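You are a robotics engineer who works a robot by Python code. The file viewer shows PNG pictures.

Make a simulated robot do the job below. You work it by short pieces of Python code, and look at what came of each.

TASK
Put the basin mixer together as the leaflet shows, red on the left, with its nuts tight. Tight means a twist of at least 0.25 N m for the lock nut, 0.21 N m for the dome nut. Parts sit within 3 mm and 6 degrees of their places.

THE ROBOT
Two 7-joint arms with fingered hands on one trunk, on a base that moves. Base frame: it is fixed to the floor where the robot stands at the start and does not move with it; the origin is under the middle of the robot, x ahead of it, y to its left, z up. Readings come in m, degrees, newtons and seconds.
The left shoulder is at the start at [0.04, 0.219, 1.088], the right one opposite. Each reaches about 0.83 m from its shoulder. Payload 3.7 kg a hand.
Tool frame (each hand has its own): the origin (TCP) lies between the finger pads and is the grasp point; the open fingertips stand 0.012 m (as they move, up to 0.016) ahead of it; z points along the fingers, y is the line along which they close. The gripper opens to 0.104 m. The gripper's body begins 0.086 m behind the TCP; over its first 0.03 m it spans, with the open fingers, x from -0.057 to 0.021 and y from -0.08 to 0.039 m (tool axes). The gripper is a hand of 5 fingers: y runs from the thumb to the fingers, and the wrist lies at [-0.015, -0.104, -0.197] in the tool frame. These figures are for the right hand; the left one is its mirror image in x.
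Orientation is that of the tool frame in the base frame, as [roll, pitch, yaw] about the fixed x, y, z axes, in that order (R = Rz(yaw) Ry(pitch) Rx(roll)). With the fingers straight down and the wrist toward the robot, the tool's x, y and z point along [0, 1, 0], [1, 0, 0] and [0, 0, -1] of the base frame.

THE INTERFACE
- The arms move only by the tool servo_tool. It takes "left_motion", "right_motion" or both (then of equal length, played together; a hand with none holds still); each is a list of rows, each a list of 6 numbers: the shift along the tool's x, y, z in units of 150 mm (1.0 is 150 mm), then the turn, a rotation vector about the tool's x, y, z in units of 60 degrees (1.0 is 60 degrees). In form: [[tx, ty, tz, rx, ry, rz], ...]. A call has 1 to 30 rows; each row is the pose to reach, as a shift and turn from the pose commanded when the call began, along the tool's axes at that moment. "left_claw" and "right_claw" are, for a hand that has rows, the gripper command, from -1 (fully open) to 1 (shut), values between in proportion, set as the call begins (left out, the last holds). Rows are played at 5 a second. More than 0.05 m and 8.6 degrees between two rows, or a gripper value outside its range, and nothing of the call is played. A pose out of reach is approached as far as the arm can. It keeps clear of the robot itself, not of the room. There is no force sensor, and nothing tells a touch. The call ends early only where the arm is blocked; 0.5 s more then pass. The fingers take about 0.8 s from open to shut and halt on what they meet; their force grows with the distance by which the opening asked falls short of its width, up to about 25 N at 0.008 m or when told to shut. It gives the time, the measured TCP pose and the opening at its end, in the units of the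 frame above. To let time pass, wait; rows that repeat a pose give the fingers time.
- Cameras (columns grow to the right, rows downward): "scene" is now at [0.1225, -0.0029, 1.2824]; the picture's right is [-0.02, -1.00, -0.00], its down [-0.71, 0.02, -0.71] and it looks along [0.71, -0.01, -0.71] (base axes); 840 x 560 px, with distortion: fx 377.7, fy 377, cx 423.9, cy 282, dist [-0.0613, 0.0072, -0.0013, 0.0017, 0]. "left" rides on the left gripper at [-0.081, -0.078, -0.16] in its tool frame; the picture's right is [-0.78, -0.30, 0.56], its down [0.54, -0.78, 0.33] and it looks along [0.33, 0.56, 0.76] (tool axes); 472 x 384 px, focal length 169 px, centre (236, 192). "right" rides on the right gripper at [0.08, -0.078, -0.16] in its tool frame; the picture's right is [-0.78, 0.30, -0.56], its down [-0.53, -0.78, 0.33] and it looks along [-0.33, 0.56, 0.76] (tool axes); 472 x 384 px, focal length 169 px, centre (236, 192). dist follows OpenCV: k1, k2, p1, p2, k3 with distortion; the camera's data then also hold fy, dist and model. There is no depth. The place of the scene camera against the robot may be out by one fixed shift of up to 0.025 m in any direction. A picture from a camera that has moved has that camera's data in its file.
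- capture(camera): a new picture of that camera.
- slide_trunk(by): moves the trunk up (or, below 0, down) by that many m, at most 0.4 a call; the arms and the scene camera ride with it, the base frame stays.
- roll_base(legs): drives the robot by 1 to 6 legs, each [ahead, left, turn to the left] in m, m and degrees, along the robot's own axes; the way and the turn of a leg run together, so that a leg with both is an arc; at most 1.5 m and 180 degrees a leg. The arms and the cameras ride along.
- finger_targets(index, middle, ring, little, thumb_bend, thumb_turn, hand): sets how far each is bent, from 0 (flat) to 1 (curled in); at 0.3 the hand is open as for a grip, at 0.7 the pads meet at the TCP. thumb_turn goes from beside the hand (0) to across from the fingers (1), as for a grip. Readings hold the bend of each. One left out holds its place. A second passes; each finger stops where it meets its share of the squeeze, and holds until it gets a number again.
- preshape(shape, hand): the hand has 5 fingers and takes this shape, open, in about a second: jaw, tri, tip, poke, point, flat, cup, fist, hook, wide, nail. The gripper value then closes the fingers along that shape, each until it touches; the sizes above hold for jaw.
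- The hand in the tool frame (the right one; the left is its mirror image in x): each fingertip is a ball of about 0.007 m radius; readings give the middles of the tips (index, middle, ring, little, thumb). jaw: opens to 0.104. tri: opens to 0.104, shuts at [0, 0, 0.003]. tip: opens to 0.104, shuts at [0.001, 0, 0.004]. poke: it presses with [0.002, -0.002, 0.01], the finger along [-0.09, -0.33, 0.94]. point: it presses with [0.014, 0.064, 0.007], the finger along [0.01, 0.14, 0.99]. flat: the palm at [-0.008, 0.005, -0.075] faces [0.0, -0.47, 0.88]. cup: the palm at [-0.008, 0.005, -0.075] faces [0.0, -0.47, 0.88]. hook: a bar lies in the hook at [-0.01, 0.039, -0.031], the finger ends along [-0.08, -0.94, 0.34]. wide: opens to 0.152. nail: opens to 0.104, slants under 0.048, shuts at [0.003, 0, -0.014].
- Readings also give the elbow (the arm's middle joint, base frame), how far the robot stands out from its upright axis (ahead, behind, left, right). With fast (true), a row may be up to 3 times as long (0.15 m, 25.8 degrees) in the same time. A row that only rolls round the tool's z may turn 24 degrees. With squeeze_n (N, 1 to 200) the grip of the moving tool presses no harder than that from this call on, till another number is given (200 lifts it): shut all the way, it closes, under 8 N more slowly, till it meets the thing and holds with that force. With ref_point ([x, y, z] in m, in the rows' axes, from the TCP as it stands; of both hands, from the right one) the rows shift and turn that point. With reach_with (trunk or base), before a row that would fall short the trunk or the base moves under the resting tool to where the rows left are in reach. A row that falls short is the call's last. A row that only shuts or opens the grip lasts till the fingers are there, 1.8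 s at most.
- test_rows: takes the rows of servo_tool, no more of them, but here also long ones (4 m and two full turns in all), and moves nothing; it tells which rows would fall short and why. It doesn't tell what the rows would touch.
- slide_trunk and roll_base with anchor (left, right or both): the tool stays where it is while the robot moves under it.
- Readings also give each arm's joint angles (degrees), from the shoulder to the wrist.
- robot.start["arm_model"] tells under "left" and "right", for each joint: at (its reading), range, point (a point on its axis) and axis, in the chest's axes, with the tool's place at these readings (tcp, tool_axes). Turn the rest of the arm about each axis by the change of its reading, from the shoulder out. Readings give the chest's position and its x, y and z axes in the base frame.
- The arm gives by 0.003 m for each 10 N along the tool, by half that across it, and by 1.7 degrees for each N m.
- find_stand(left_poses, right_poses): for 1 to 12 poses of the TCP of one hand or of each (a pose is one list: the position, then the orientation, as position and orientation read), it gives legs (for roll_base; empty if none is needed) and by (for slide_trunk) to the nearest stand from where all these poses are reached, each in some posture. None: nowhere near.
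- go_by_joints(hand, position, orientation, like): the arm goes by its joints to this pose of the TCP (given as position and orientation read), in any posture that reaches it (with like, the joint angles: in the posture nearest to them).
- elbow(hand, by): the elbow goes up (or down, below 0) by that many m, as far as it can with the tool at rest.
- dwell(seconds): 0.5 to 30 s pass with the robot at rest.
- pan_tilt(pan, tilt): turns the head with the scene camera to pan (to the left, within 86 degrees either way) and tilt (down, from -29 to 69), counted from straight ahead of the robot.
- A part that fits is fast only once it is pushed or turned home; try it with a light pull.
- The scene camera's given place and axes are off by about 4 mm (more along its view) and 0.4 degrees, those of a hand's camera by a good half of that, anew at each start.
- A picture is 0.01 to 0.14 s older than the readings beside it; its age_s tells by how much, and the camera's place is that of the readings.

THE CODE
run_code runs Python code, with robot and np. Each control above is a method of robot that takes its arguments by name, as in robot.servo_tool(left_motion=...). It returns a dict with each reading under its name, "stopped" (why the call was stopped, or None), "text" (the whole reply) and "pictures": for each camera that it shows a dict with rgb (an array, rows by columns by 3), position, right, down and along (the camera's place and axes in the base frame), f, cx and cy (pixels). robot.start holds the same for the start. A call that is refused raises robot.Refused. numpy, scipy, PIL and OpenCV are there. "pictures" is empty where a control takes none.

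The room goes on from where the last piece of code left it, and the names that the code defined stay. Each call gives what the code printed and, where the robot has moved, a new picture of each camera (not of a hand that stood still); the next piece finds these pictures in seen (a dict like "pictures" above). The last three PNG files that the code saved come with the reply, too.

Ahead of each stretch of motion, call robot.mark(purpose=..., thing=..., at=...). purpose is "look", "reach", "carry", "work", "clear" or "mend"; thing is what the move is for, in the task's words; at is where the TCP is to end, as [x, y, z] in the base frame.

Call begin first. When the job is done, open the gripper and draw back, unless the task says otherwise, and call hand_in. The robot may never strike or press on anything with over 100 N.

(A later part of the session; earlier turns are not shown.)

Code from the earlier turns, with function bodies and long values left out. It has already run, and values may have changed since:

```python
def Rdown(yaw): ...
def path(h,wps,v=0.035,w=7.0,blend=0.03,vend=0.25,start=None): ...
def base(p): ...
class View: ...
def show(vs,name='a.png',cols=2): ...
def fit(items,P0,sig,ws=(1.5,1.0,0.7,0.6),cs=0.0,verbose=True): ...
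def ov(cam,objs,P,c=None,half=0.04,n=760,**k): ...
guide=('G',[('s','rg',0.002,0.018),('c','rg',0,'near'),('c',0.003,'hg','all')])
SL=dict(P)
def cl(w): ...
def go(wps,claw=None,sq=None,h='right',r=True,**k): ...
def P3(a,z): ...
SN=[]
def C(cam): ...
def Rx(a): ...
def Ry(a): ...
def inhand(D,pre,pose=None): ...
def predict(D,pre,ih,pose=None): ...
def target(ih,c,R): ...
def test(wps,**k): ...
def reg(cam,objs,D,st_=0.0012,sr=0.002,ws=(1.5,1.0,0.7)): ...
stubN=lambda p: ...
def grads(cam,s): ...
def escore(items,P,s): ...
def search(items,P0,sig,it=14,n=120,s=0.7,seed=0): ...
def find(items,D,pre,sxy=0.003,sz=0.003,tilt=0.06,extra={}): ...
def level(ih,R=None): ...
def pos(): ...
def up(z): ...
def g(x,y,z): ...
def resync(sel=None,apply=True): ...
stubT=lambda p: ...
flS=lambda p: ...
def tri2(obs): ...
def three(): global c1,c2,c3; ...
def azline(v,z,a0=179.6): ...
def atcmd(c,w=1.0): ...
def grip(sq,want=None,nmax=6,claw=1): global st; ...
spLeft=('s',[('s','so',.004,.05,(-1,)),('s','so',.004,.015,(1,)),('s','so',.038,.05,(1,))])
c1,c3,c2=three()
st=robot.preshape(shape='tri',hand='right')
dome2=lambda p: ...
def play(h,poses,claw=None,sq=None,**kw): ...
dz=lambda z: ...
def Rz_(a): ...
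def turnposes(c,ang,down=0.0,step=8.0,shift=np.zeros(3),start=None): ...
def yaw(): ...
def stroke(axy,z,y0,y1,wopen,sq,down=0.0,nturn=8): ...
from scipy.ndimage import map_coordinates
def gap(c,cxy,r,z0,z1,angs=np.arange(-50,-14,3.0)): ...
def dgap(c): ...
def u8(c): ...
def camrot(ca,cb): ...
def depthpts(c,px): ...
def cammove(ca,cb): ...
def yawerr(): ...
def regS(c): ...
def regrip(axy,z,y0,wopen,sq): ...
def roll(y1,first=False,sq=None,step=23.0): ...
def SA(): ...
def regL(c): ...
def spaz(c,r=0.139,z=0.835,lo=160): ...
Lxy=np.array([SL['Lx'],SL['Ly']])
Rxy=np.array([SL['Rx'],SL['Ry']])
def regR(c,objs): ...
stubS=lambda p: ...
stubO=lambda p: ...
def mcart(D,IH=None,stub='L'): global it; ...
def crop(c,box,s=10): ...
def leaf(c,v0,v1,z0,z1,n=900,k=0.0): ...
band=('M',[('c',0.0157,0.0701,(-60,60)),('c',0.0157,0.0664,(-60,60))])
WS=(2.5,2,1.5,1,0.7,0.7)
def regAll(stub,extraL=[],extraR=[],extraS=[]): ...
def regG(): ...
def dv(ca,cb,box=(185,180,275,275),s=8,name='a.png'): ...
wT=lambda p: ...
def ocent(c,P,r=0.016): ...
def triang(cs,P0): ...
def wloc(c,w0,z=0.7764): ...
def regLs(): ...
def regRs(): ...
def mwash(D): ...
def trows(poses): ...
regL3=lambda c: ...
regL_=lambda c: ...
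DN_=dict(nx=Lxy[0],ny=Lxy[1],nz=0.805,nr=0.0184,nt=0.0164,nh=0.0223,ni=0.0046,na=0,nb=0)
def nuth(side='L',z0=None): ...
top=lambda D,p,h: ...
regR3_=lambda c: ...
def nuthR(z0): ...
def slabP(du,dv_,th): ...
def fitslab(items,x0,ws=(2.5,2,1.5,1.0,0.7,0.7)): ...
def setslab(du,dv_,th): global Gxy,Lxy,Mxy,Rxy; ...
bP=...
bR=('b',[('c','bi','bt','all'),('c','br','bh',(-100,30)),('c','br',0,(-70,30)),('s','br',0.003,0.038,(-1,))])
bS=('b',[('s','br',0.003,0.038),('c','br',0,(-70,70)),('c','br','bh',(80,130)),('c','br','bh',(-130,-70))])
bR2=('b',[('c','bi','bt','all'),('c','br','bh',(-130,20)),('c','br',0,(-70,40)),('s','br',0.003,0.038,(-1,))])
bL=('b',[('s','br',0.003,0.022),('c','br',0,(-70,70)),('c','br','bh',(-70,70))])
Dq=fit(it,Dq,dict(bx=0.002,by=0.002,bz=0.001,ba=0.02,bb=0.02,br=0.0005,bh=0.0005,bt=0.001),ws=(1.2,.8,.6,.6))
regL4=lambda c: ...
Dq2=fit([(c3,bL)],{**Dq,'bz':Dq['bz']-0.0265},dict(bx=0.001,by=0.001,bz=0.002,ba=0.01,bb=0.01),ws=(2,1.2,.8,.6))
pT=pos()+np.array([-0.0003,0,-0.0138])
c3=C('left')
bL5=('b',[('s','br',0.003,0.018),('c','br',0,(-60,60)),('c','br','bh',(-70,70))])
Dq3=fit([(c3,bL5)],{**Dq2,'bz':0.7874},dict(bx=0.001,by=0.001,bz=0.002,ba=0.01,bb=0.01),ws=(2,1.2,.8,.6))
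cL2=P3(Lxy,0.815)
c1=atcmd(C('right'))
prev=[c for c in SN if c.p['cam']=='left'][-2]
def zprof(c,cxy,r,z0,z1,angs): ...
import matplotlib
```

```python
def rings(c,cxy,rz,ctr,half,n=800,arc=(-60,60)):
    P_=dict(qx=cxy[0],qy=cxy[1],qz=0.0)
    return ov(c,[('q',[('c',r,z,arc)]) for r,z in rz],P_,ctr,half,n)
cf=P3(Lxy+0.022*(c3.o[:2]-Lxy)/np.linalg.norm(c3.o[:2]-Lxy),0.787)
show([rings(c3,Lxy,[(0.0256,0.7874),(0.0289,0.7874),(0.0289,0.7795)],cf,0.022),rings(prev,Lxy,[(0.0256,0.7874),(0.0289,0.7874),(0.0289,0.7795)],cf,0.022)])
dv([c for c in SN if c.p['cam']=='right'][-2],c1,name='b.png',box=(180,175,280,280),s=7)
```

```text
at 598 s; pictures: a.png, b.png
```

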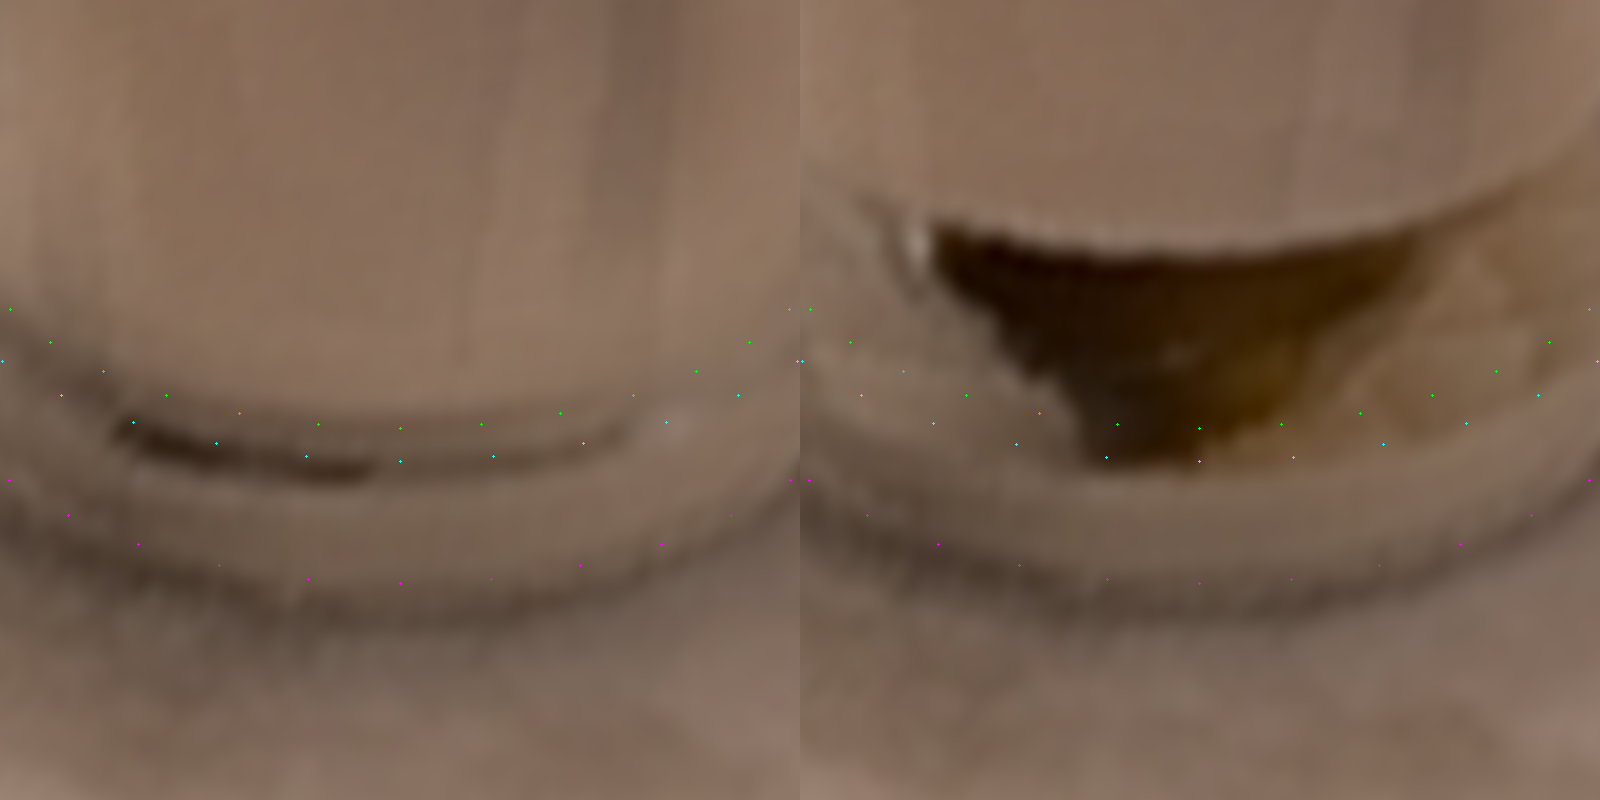

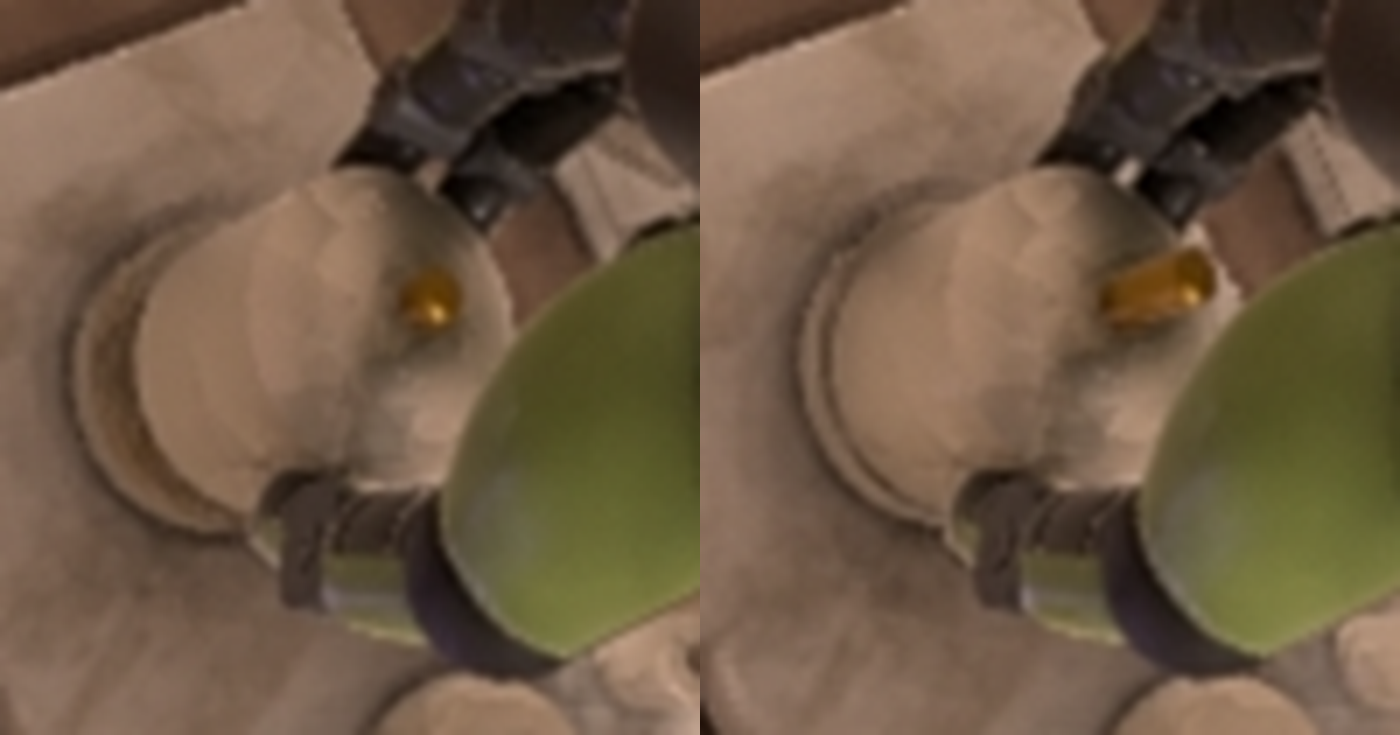

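```python
cb=c3
go([(pos()-dz(0.003),None,0.003)])
c3=C('left'); regL4(c3)
show([rings(cb,Lxy,[(0.0256,0.7874),(0.0256,0.8264),(0.0046,0.8374)],cL2,0.045),rings(c3,Lxy,[(0.0256,0.7874),(0.0256,0.8264),(0.0046,0.8374)],cL2,0.045)])
```

```text
right t 598.9 at [0.6063 0.0787 0.8186] err mm [ 1.8 -0.2  3.1] rot [-0.13 -0.34 -0.3 ] w 0.0422 elb [ 0.548 -0.285  1.041] q [82, -9, -95, 89, -133, 71, -110]
reg left [ 0.7 -0.8 -0.2  0.6 -0.1 -0.2] med 0.43 n 94/126
at 599 s; pictures: scene, a.png
```

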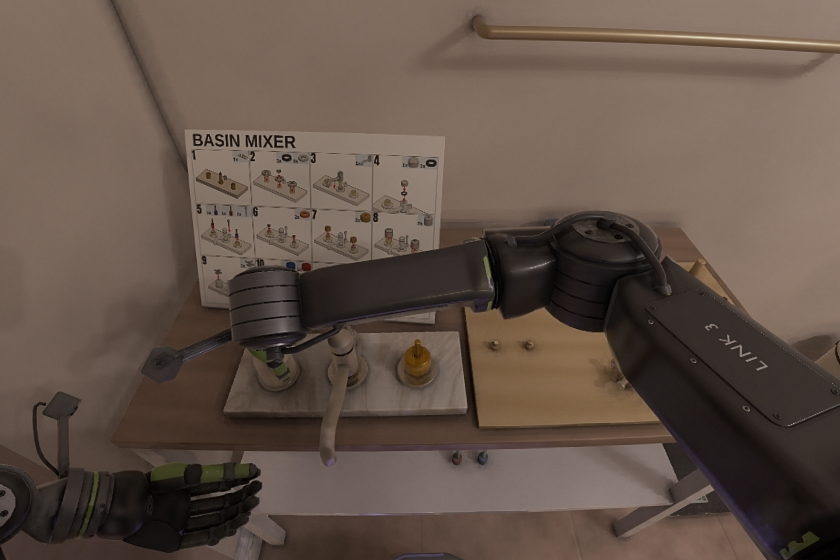

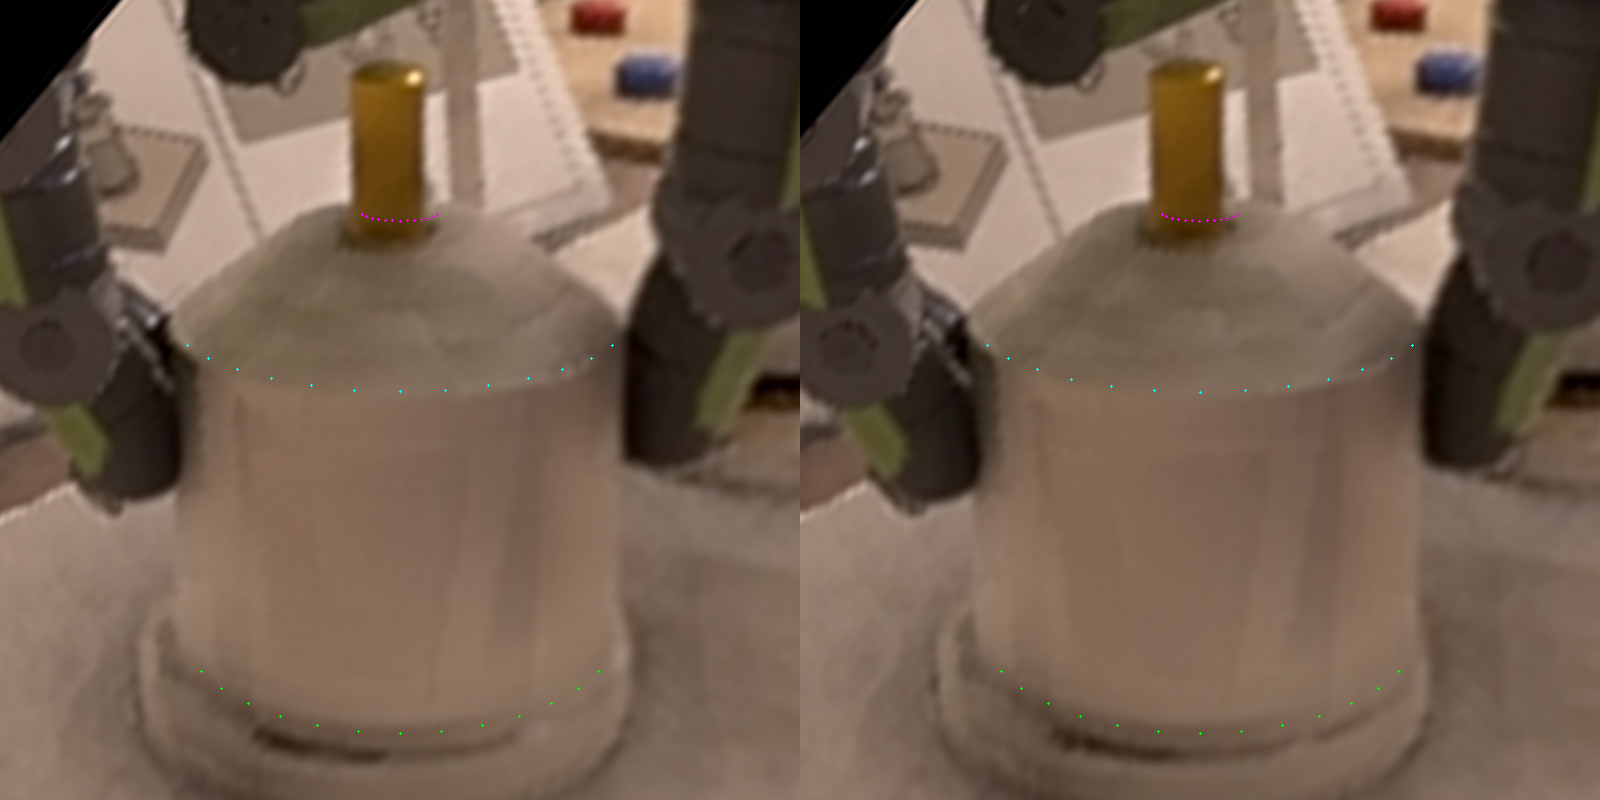

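```python
robot.mark(purpose='clear',thing='left bell',at=base(P3(pos()[:2],0.88)))
go([(pos()+dz(0.003),None,0.003)],claw=cl(0.070))
assert st['right_grip_width']>0.06
b2=np.array([0.6886,-0.492])
wps=[(P3(pos()[:2],0.875),None,0.025),(P3((0.607,0.045),0.905),Rdown(30)),(P3((0.625,-0.16),0.905),Rdown(10),0.045),(P3(b2+[-0.003,0.02],0.875),Rdown(-20),0.045),(P3(b2,0.842),Rdown(-22),0.02)]
if test(wps):
    robot.mark(purpose='reach',thing='right bell',at=base(P3(b2,0.842)))
    go(wps)
    three(); atcmd(c1)
    Db=dict(bx=b2[0],by=b2[1],bz=0.7655,br=0.0255,bh=0.040,bt=0.0495,bi=0.0047,ba=0,bb=0)
    Db=find([(c1,bP)],Db,'b',sxy=0.003,sz=0.0015,tilt=0,extra=dict(br=0.0002,bh=0.0003,bt=0.001,bi=0.0003))
    regL4(c3)
    show([ov(c1,[bP],Db,P3(b2,0.79),0.06,700),rings(c3,Lxy,[(0.0256,0.7874),(0.0256,0.8264),(0.0046,0.8374)],cL2,0.05,700)])
```

```text
right t 599.8 at [0.6047 0.0782 0.817 ] err mm [ 0.2 -0.7 -1.5] rot [-0.25 -0.17 -0.3 ] w 0.0656 elb [ 0.544 -0.289  1.041] q [82, -9, -95, 88, -133, 71, -110]
19 every row is in reach
right t 604.7 at [ 0.687  -0.4915  0.8434] err mm [-1.6  0.5  1.4] rot [ 0.02 -0.22 -0.1 ] w 0.0705 elb [ 0.357 -0.652  1.071] q [79, 72, -87, 115, -131, 71, -107]
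bx=690.0(0.3) by=-491.9(0.6) bz=765.3(1.2) br=25.5(0.2) bh=40.1(0.3) bt=49.9(0.6) bi=4.5(0.1) | med res 0.18 px
reg left [-0.3  0.1  0.2  0.2 -0.2 -0.3] med 0.30 n 107/126
at 605 s; pictures: scene, right, a.png
```

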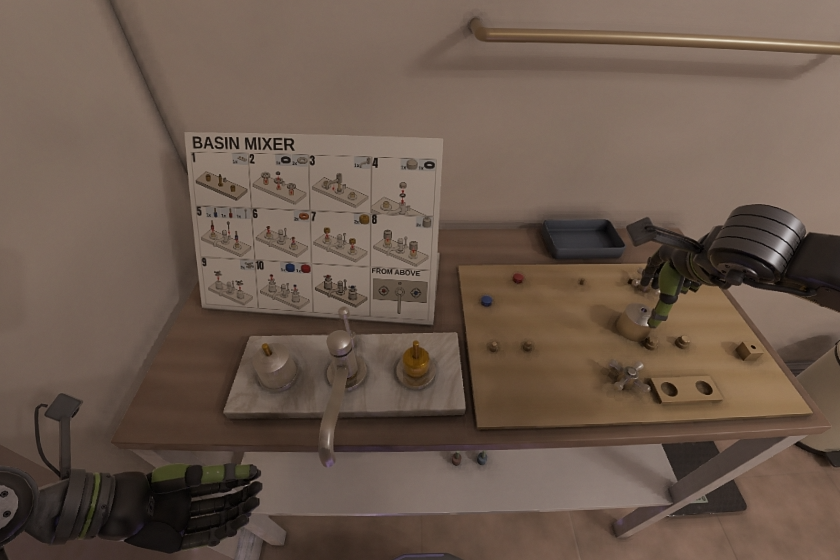

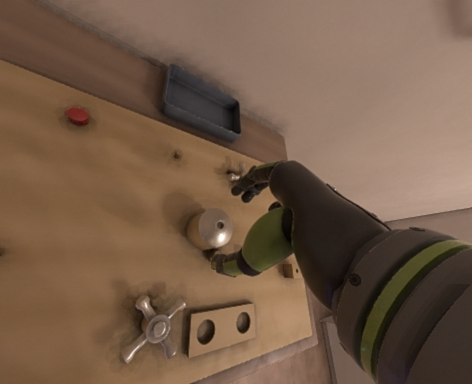

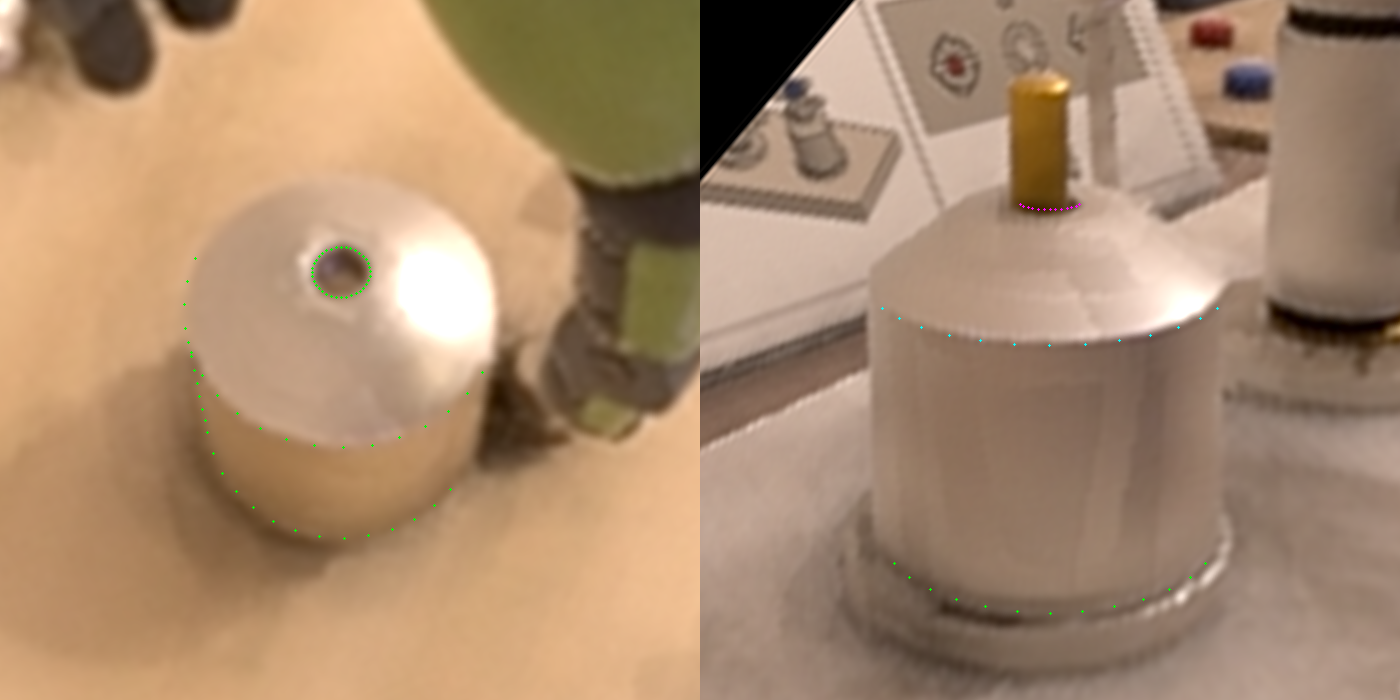

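```python
b2=np.array([Db['bx'],Db['by']]); pT=P3(b2-0.0007*Rdown(-22)[:2,0],0.7985)
robot.mark(purpose='reach',thing='right bell',at=base(pT))
go([(pT+dz(0.02),None,0.02),(pT,None,0.015)])
grip(10,want=0.05); assert st['right_grip_width']>0.035
c1=atcmd(C('right')); cgrip=c1
Db=fit([(c1,bR)],Db,dict(bx=0.002,by=0.002,bz=0.001,ba=0.01,bb=0.01))
print(inhand(Db,'b'))
show([ov(c1,[bR],Db,P3(b2,0.79),0.05,700)])
```

```text
right t 606.0 at [ 0.6888 -0.493   0.8   ] err mm [-1.  -0.5  1.5] rot [ 0.02 -0.22 -0.1 ] w 0.0705 elb [ 0.361 -0.645  1.054] q [74, 70, -89, 112, -137, 66, -104]
right t 607.7 at [ 0.6884 -0.4927  0.8   ] err mm [-1.4 -0.1  1.5] rot [ 0.02 -0.22 -0.1 ] w 0.0428 elb [ 0.361 -0.645  1.054] q [74, 70, -89, 112, -137, 66, -104]
 w 0.0412 w 0.0412
[[ 0.0089  0.0277  0.004 ]
 [-0.0094  0.0263  0.0045]
 [ 0.0002 -0.0303  0.003 ]]
bx=689.5(0.3) by=-491.5(0.3) bz=765.7(0.7) ba=0.1(6.0) bb=-7.4(6.0) | med res 0.19 px
(array([ 0.0009, -0.0006,  0.0328]), array([-0.0068,  0.0028, -1.    ]))
at 609 s; pictures: scene, right, a.png
```

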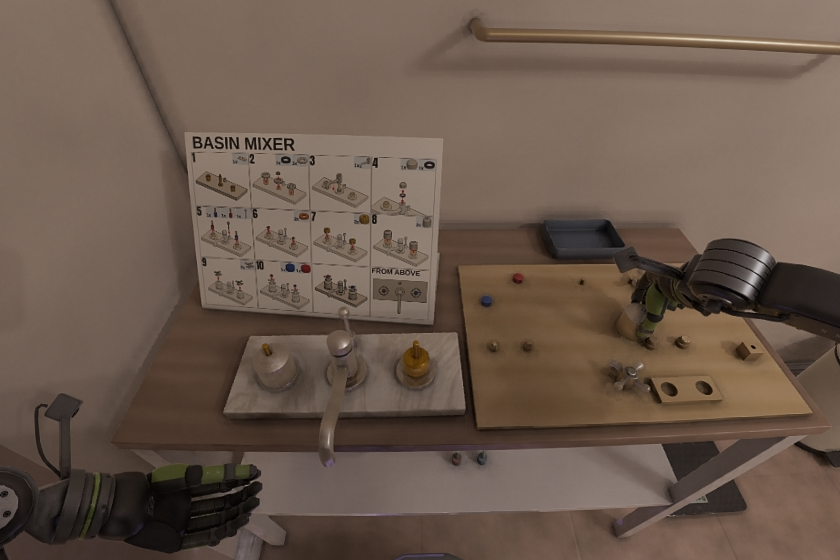

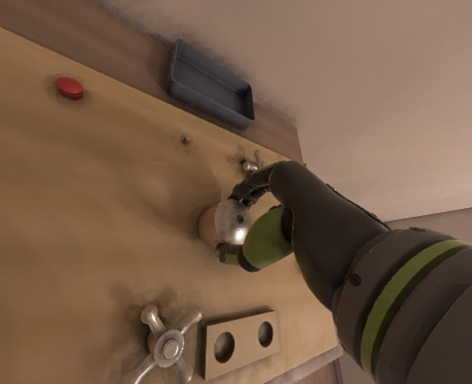

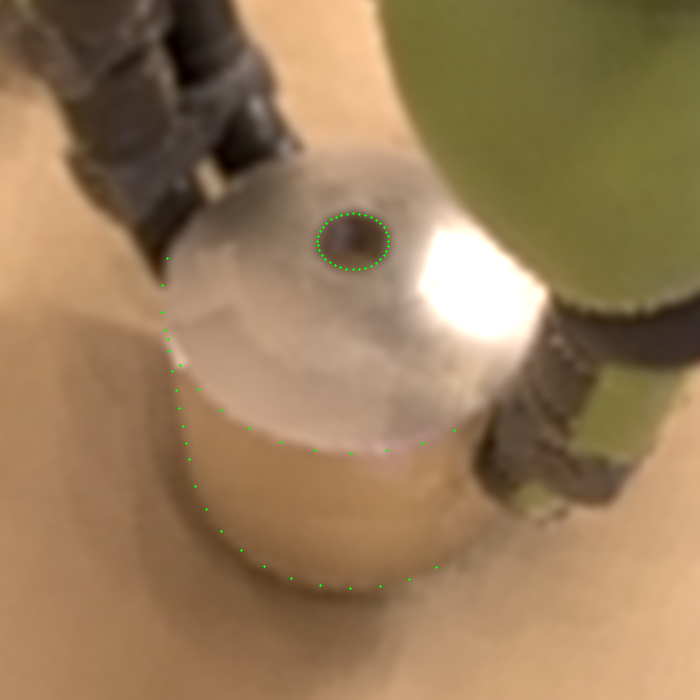

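```python
IH=(inhand(Db,'b')[0],np.array([0,0,-1.]))
pT,RT=target(IH,P3(Rxy+[0.0012,-0.0004],0.827),Rdown(20))
p0=pos()
wps=[(p0+dz(0.015),None,0.01),(p0+np.array([-0.004,0.02,0.06]),Rdown(-20),0.03),(P3((0.635,-0.26),0.905),Rdown(6)),(P3(pT[:2]+[0.003,-0.015],0.908),RT),(P3(pT[:2],0.897),RT,0.015),(P3(pT[:2],0.885),RT,0.012),(pT,RT,0.012)]
ps=path('right',wps); print([(float(round(p[1],3)),float(round(p[2]-0.0328,3))) for p,R in ps])
if test(wps):
    robot.mark(purpose='carry',thing='right bell',at=base(pT))
    go(wps)
    three(); regR(c1,[flS('L'),flS('M'),flS('R'),guide]); regL4(c3); reg(c2,[flS('L'),flS('R'),flS('M')],SL,ws=WS)
    cR=P3(Rxy,0.835)
    Dp=predict(Db,'b',IH)
    bL6=('b',[('s','br',0.003,0.022,(1,)),('c','br',0,(-30,70)),('c','br','bh',(-30,70))])
    Dq=fit([(c1,bR2)],Dp,dict(bx=0.002,by=0.002,bz=0.001,ba=0.01,bb=0.01))
    print('hole',top(Dq,'b',0.05)*1e3,'R',Rxy*1e3)
    show([ov(c3,[bL6],Dq,cR,0.055,600),ov(c1,[bR2],Dq,cR,0.055,600),ov(c2,[bS],Dq,cR,0.055,600)],cols=3,name='a.png')
```

```text
[(-0.493, 0.768), (-0.492, 0.776), (-0.486, 0.794), (-0.473, 0.815), (-0.449, 0.83), (-0.417, 0.838), (-0.385, 0.845), (-0.352, 0.852), (-0.32, 0.859), (-0.288, 0.866), (-0.255, 0.871), (-0.222, 0.873), (-0.189, 0.874), (-0.158, 0.874), (-0.136, 0.87), (-0.127, 0.861), (-0.125, 0.85), (-0.125, 0.838), (-0.125, 0.83), (-0.125, 0.827)]
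20 every row is in reach
right t 613.7 at [ 0.6066 -0.1237  0.8588] err mm [-0.7  1.3 -1. ] rot [-0.07  0.19 -0.2 ] w 0.0412 elb [ 0.539 -0.467  1.056] q [83, 24, -90, 123, -133, 84, -100]
reg right [-1.8 -0.  -0.6  0.8  1.1 -3.6] med 0.30 n 161/191
reg left [-0.7 -1.2  0.3  0.5 -0.  -1.1] med 0.29 n 110/126
reg scene [-1.2 -0.2 -0.1  0.8  1.5 -2.1] med 0.23 n 111/123
bx=605.5(0.6) by=-124.6(0.3) bz=826.8(0.8) ba=0.4(8.6) bb=6.2(6.3) | med res 0.17 px
hole [ 605.5648 -124.2953] R [ 605.232  -123.9352]
at 614 s; pictures: scene, right, a.png
```

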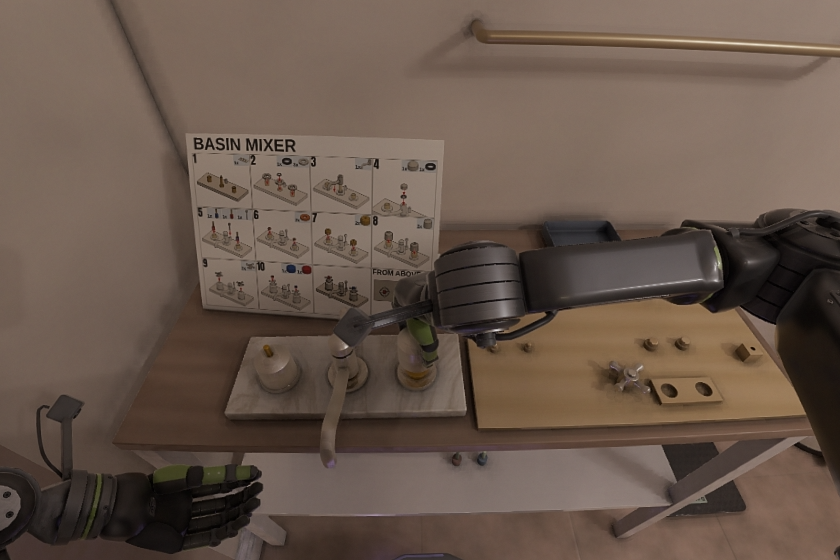

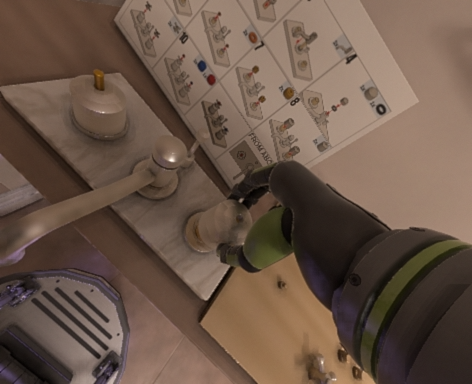

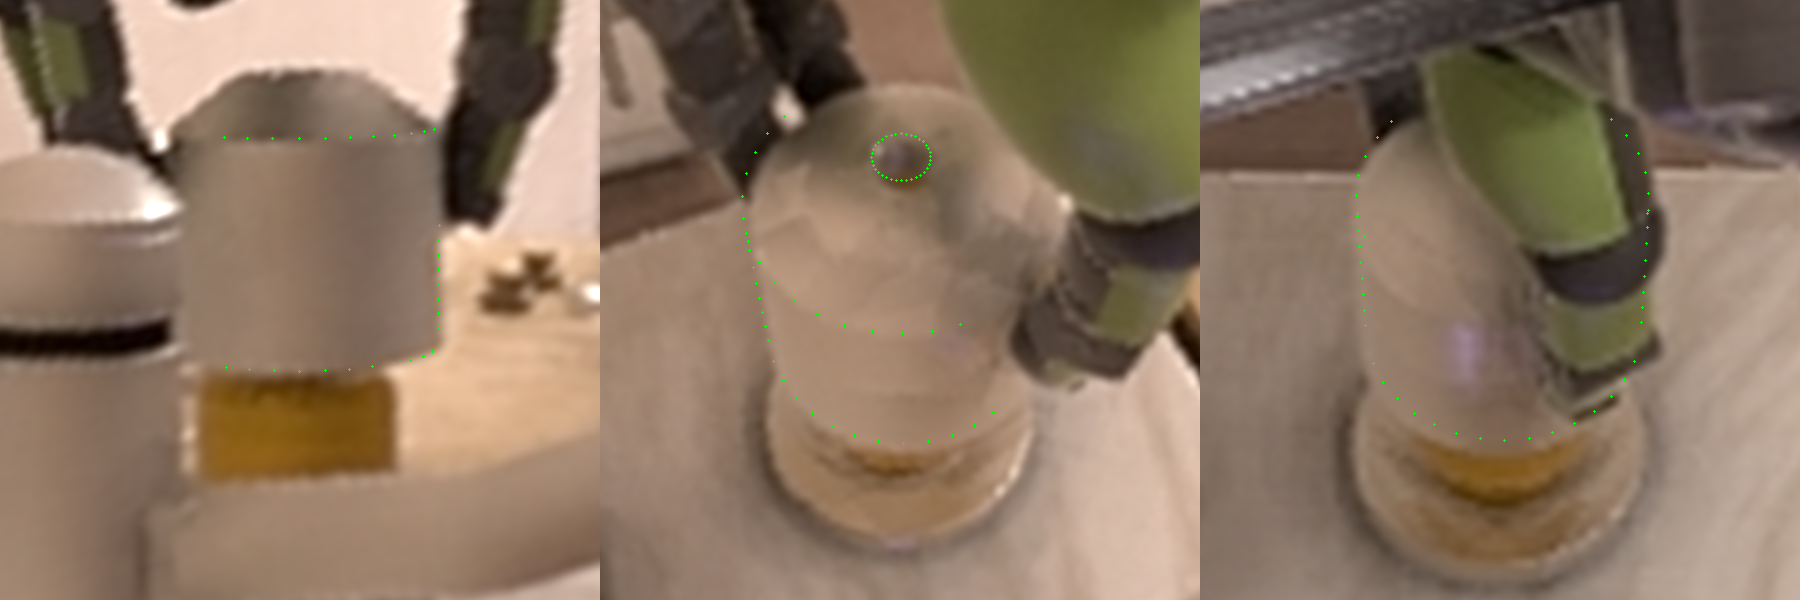

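```python
bS2=('b',[('s','br',0.003,0.038,(-1,)),('c','br',0,(-70,10)),('c','br','bh',(-130,-70))])
bL6=('b',[('s','br',0.003,0.022,(1,)),('c','br',0,(-50,70)),('c','br','bh',(-50,70))])
Dq=fit([(c1,bR2),(c3,bL6),(c2,bS2)],Dq,dict(bx=0.002,by=0.002,bz=0.001,ba=0.01,bb=0.01),ws=(1.5,1,.7,.6))
Dn_=fit([(c3,('n',[('s','nr',0.008,0.017)])),(c2,('n',[('c','nr',0,(-50,50))]))],{**DN_,'nx':Rxy[0],'ny':Rxy[1],'nz':0.8003},dict(nx=0.0005,ny=0.0005))
e=np.array([Dn_['nx'],Dn_['ny']])-top(Dq,'b',0.05); print('shift',e*1e3)
e=(np.clip(e,-0.002,0.002)+np.array([0.001,-0.0003]))/2
pT=pos()+np.r_[e,-0.0265]
robot.mark(purpose='carry',thing='right bell',at=base(pT))
go([(pT+dz(0.018),None,0.008),(pT+dz(0.011),None,0.008),(pT,None,0.003)])
three(); regR(c1,[flS('L'),flS('M'),flS('R'),guide]); regL4(c3)
Dq2=fit([(c3,('b',[('s','br',0.02,0.028,(1,)),('c','br','bh',(-50,70))])),(c1,bR2)],{**Dq,'bz':Dq['bz']-0.0265},dict(bx=0.001,by=0.001,bz=0.002,ba=0.01,bb=0.01),ws=(2,1.2,.8,.6))
cR2=P3(Rxy,0.822)
show([ov(c3,[bL6],Dq2,cR2,0.05,700),View(c1,cR2,0.05,700)],name='a.png')
```

```text
bx=603.7(0.2) by=-124.6(0.2) bz=826.2(0.2) ba=7.8(5.3) bb=1.1(5.4) | med res 0.23 px
nx=605.8(0.2) ny=-124.0(0.4) | med res 0.10 px
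shift [1.7083 0.5511]
right t 615.6 at [ 0.6091 -0.125   0.8327] err mm [ 0.4 -0.2 -0.6] rot [-0.07  0.19 -0.2 ] w 0.0407 elb [ 0.534 -0.466  1.039] q [80, 24, -93, 122, -137, 82, -99]
reg right [-1.  -0.2 -1.   0.1  1.  -3.7] med 0.31 n 156/191
reg left [-0.7 -1.8  0.1 -0.4  0.6 -0.9] med 0.21 n 108/126
bx=605.1(0.3) by=-124.3(0.2) bz=800.1(0.3) ba=12.7(5.9) bb=-6.9(5.8) | med res 0.19 px
at 616 s; pictures: scene, right, a.png
```

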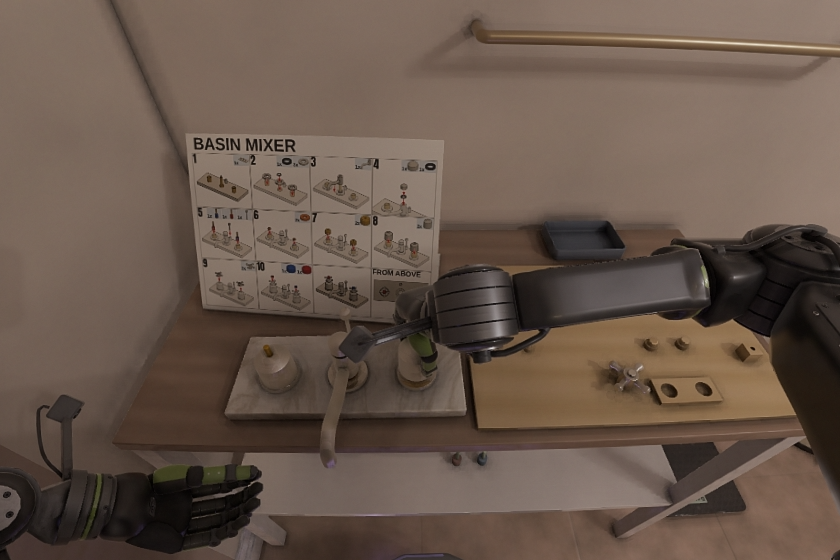

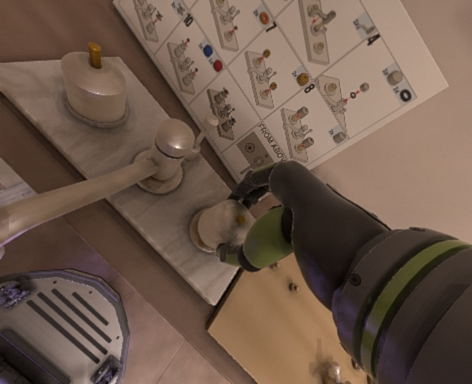

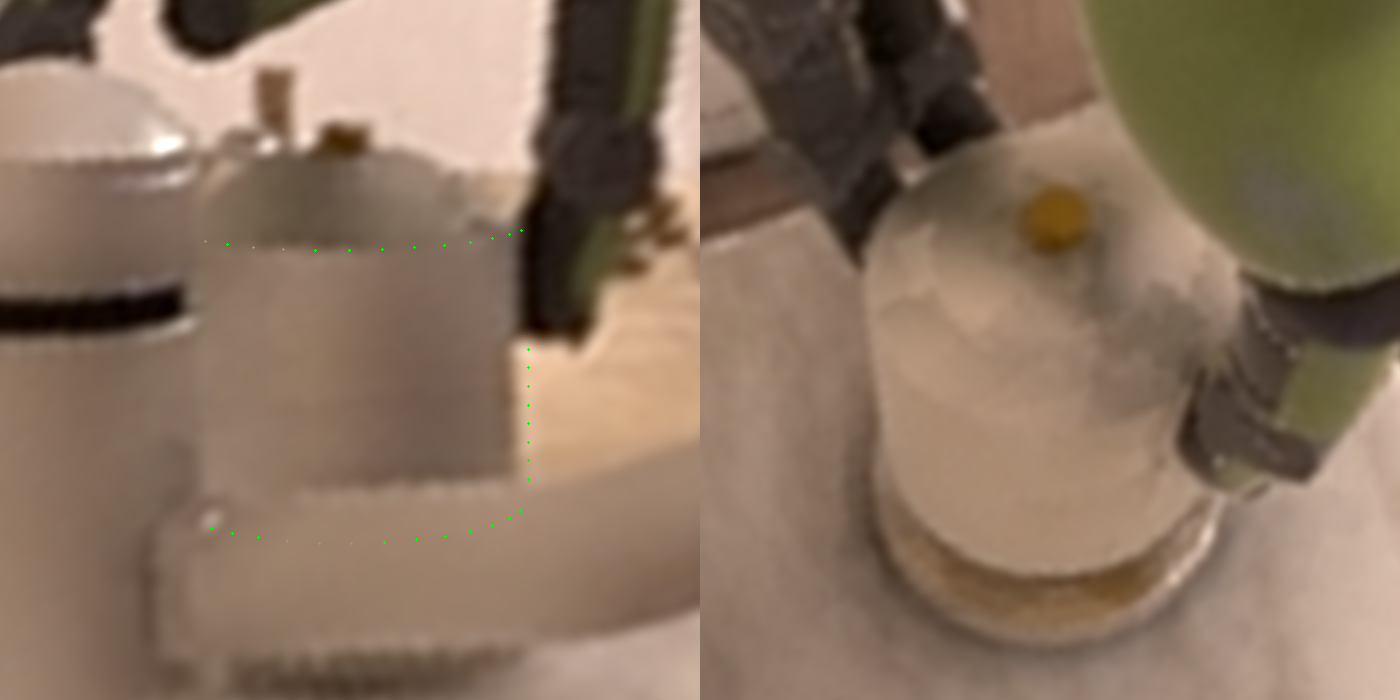

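```python
pT=pos()+np.array([-0.0002,0,-0.0168])
robot.mark(purpose='carry',thing='right bell',at=base(pT))
go([(pT,None,0.0035)])
three(); regR(c1,[flS('L'),flS('M'),flS('R'),guide]); regL4(c3)
cR2=P3(Rxy,0.815)
show([rings(c3,Rxy,[(0.0256,0.7874),(0.0256,0.8264),(0.0046,0.8364)],cR2,0.05,700),rings(c1,Rxy,[(0.0256,0.7874),(0.0256,0.8264),(0.0046,0.8364)],cR2,0.05,700)],name='a.png')
h1=np.array([0.5884,-0.4379]); h2=np.array([0.7835,-0.556])
cand=[]
for i,c in enumerate(SN):
    if c.p['cam']=='right':
        for k,h in enumerate((h1,h2)):
            p=P3(h,0.785); d=np.linalg.norm(c.o-p); px=c.pr(p[None])[0]
            if 25<px[0]<450 and 25<px[1]<360 and d<0.25: cand.append((k,round(float(d),3),i,px.round().tolist(),round(np.degrees(np.arctan2(*(c.o[:2]-p[:2])[::-1]))),round(np.degrees(np.arcsin((c.o[2]-p[2])/d)))))
cand.sort(); print(*cand,sep='\n')
```

```text
right t 617.1 at [ 0.6097 -0.1241  0.8191] err mm [1.2 0.7 2.6] rot [ 0.06  0.13 -0.2 ] w 0.0404 elb [ 0.534 -0.469  1.032] q [79, 24, -94, 121, -140, 81, -99]
reg right [-0.8 -0.   0.8  2.1 -0.5 -5.9] med 0.38 n 160/191
reg left [-0.4 -1.6  0.  -0.3 -0.  -1. ] med 0.30 n 111/126
(0, 0.189, 405, [166.0, 344.0], 40, 67)
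(0, 0.191, 344, [210.0, 357.0], -19, 57)
(0, 0.229, 343, [190.0, 342.0], -19, 62)
(0, 0.23, 402, [156.0, 328.0], 41, 71)
(0, 0.25, 392, [276.0, 307.0], 126, 44)
(1, 0.133, 88, [167.0, 242.0], 123, 72)
(1, 0.134, 91, [166.0, 246.0], 119, 73)
(1, 0.134, 92, [165.0, 244.0], 120, 73)
(1, 0.135, 87, [168.0, 243.0], 122, 72)
(1, 0.173, 84, [155.0, 243.0], 124, 76)
(1, 0.182, 89, [150.0, 244.0], 125, 77)
(1, 0.182, 93, [148.0, 249.0], 119, 78)
(1, 0.186, 66, [108.0, 266.0], -106, 89)
(1, 0.191, 42, [191.0, 167.0], 128, 53)
(1, 0.192, 31, [191.0, 161.0], 129, 54)
(1, 0.195, 28, [192.0, 158.0], 130, 52)
(1, 0.196, 36, [191.0, 163.0], 129, 55)
(1, 0.196, 37, [190.0, 162.0], 129, 54)
(1, 0.197, 40, [191.0, 166.0], 128, 55)
(1, 0.203, 43, [186.0, 172.0], 128, 55)
(1, 0.204, 344, [65.0, 113.0], 138, 51)
(1, 0.207, 38, [186.0, 165.0], 130, 56)
(1, 0.207, 39, [187.0, 167.0], 129, 56)
(1, 0.214, 32, [181.0, 171.0], 130, 58)
(1, 0.214, 34, [182.0, 172.0], 129, 58)
(1, 0.22, 64, [109.0, 265.0], -118, 89)
(1, 0.226, 26, [181.0, 171.0], 130, 57)
(1, 0.226, 29, [182.0, 173.0], 129, 57)
(1, 0.239, 343, [73.0, 145.0], 139, 58)
at 617 s; pictures: scene, right, a.png
```

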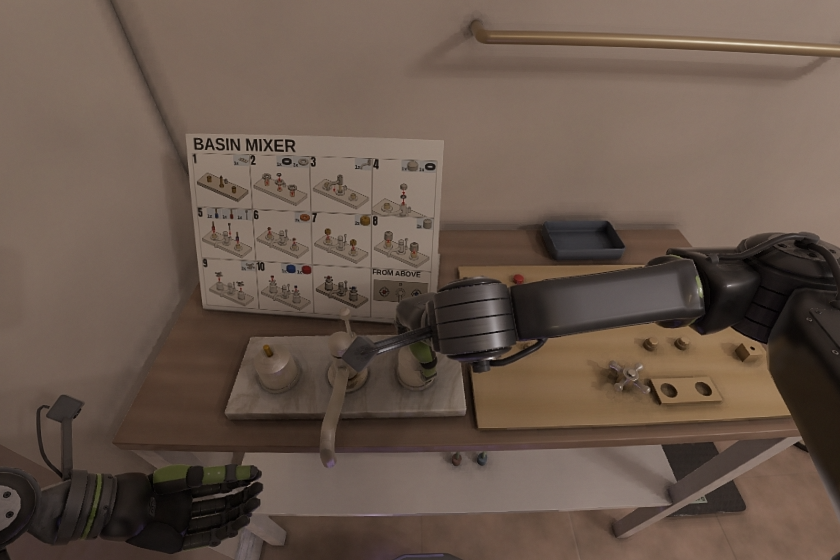

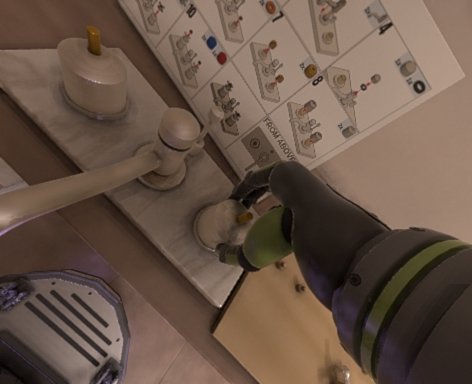

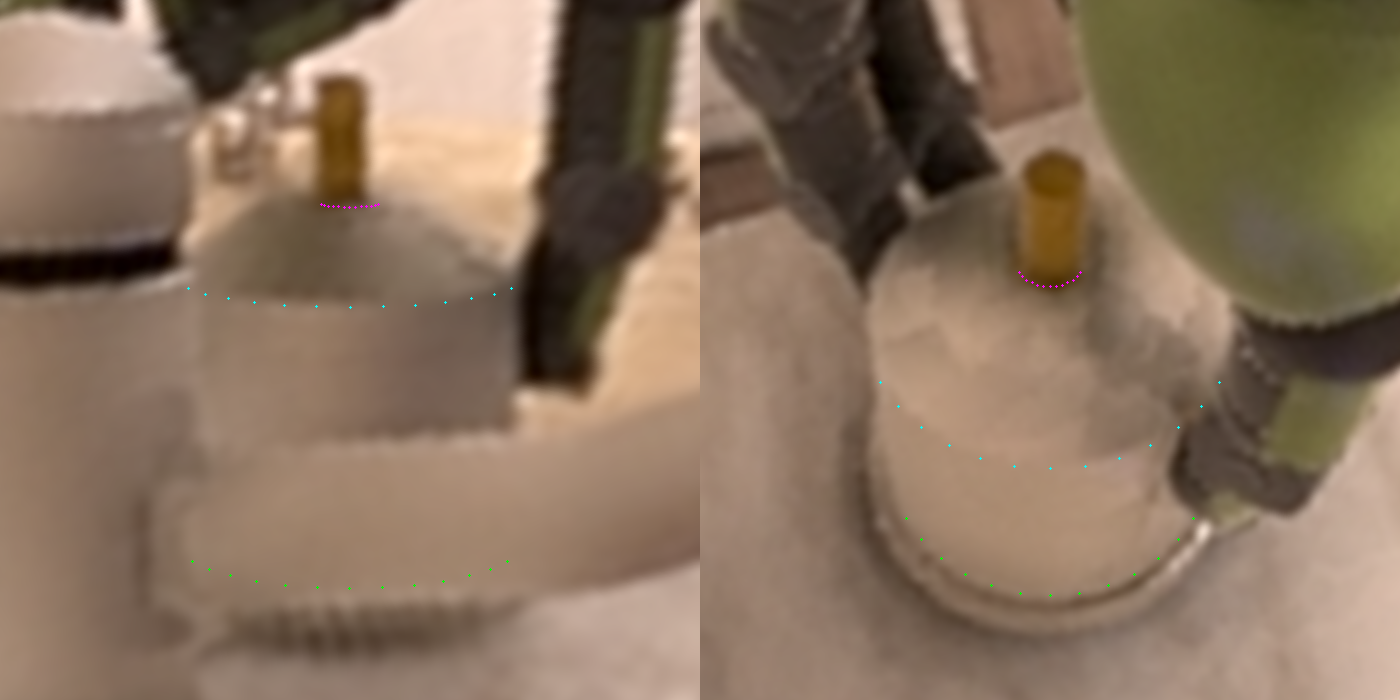

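```python
show([View(SN[i],P3(h1,0.783),0.042,520) for i in (405,344,392)]+[View(SN[i],P3(h2,0.783),0.042,520) for i in (88,42,344)],cols=3,name='a.png')
show([View(SN[i],P3(h1,0.787),0.042,520,top=True) for i in (405,344,402)]+[View(SN[i],P3(h2,0.787),0.042,520,top=True) for i in (88,66,344)],cols=3,name='b.png')
a=crop(c3,(0,0,472,384),3); a.save('c.png')
```

```text
at 617 s; pictures: a.png, b.png, c.png
```

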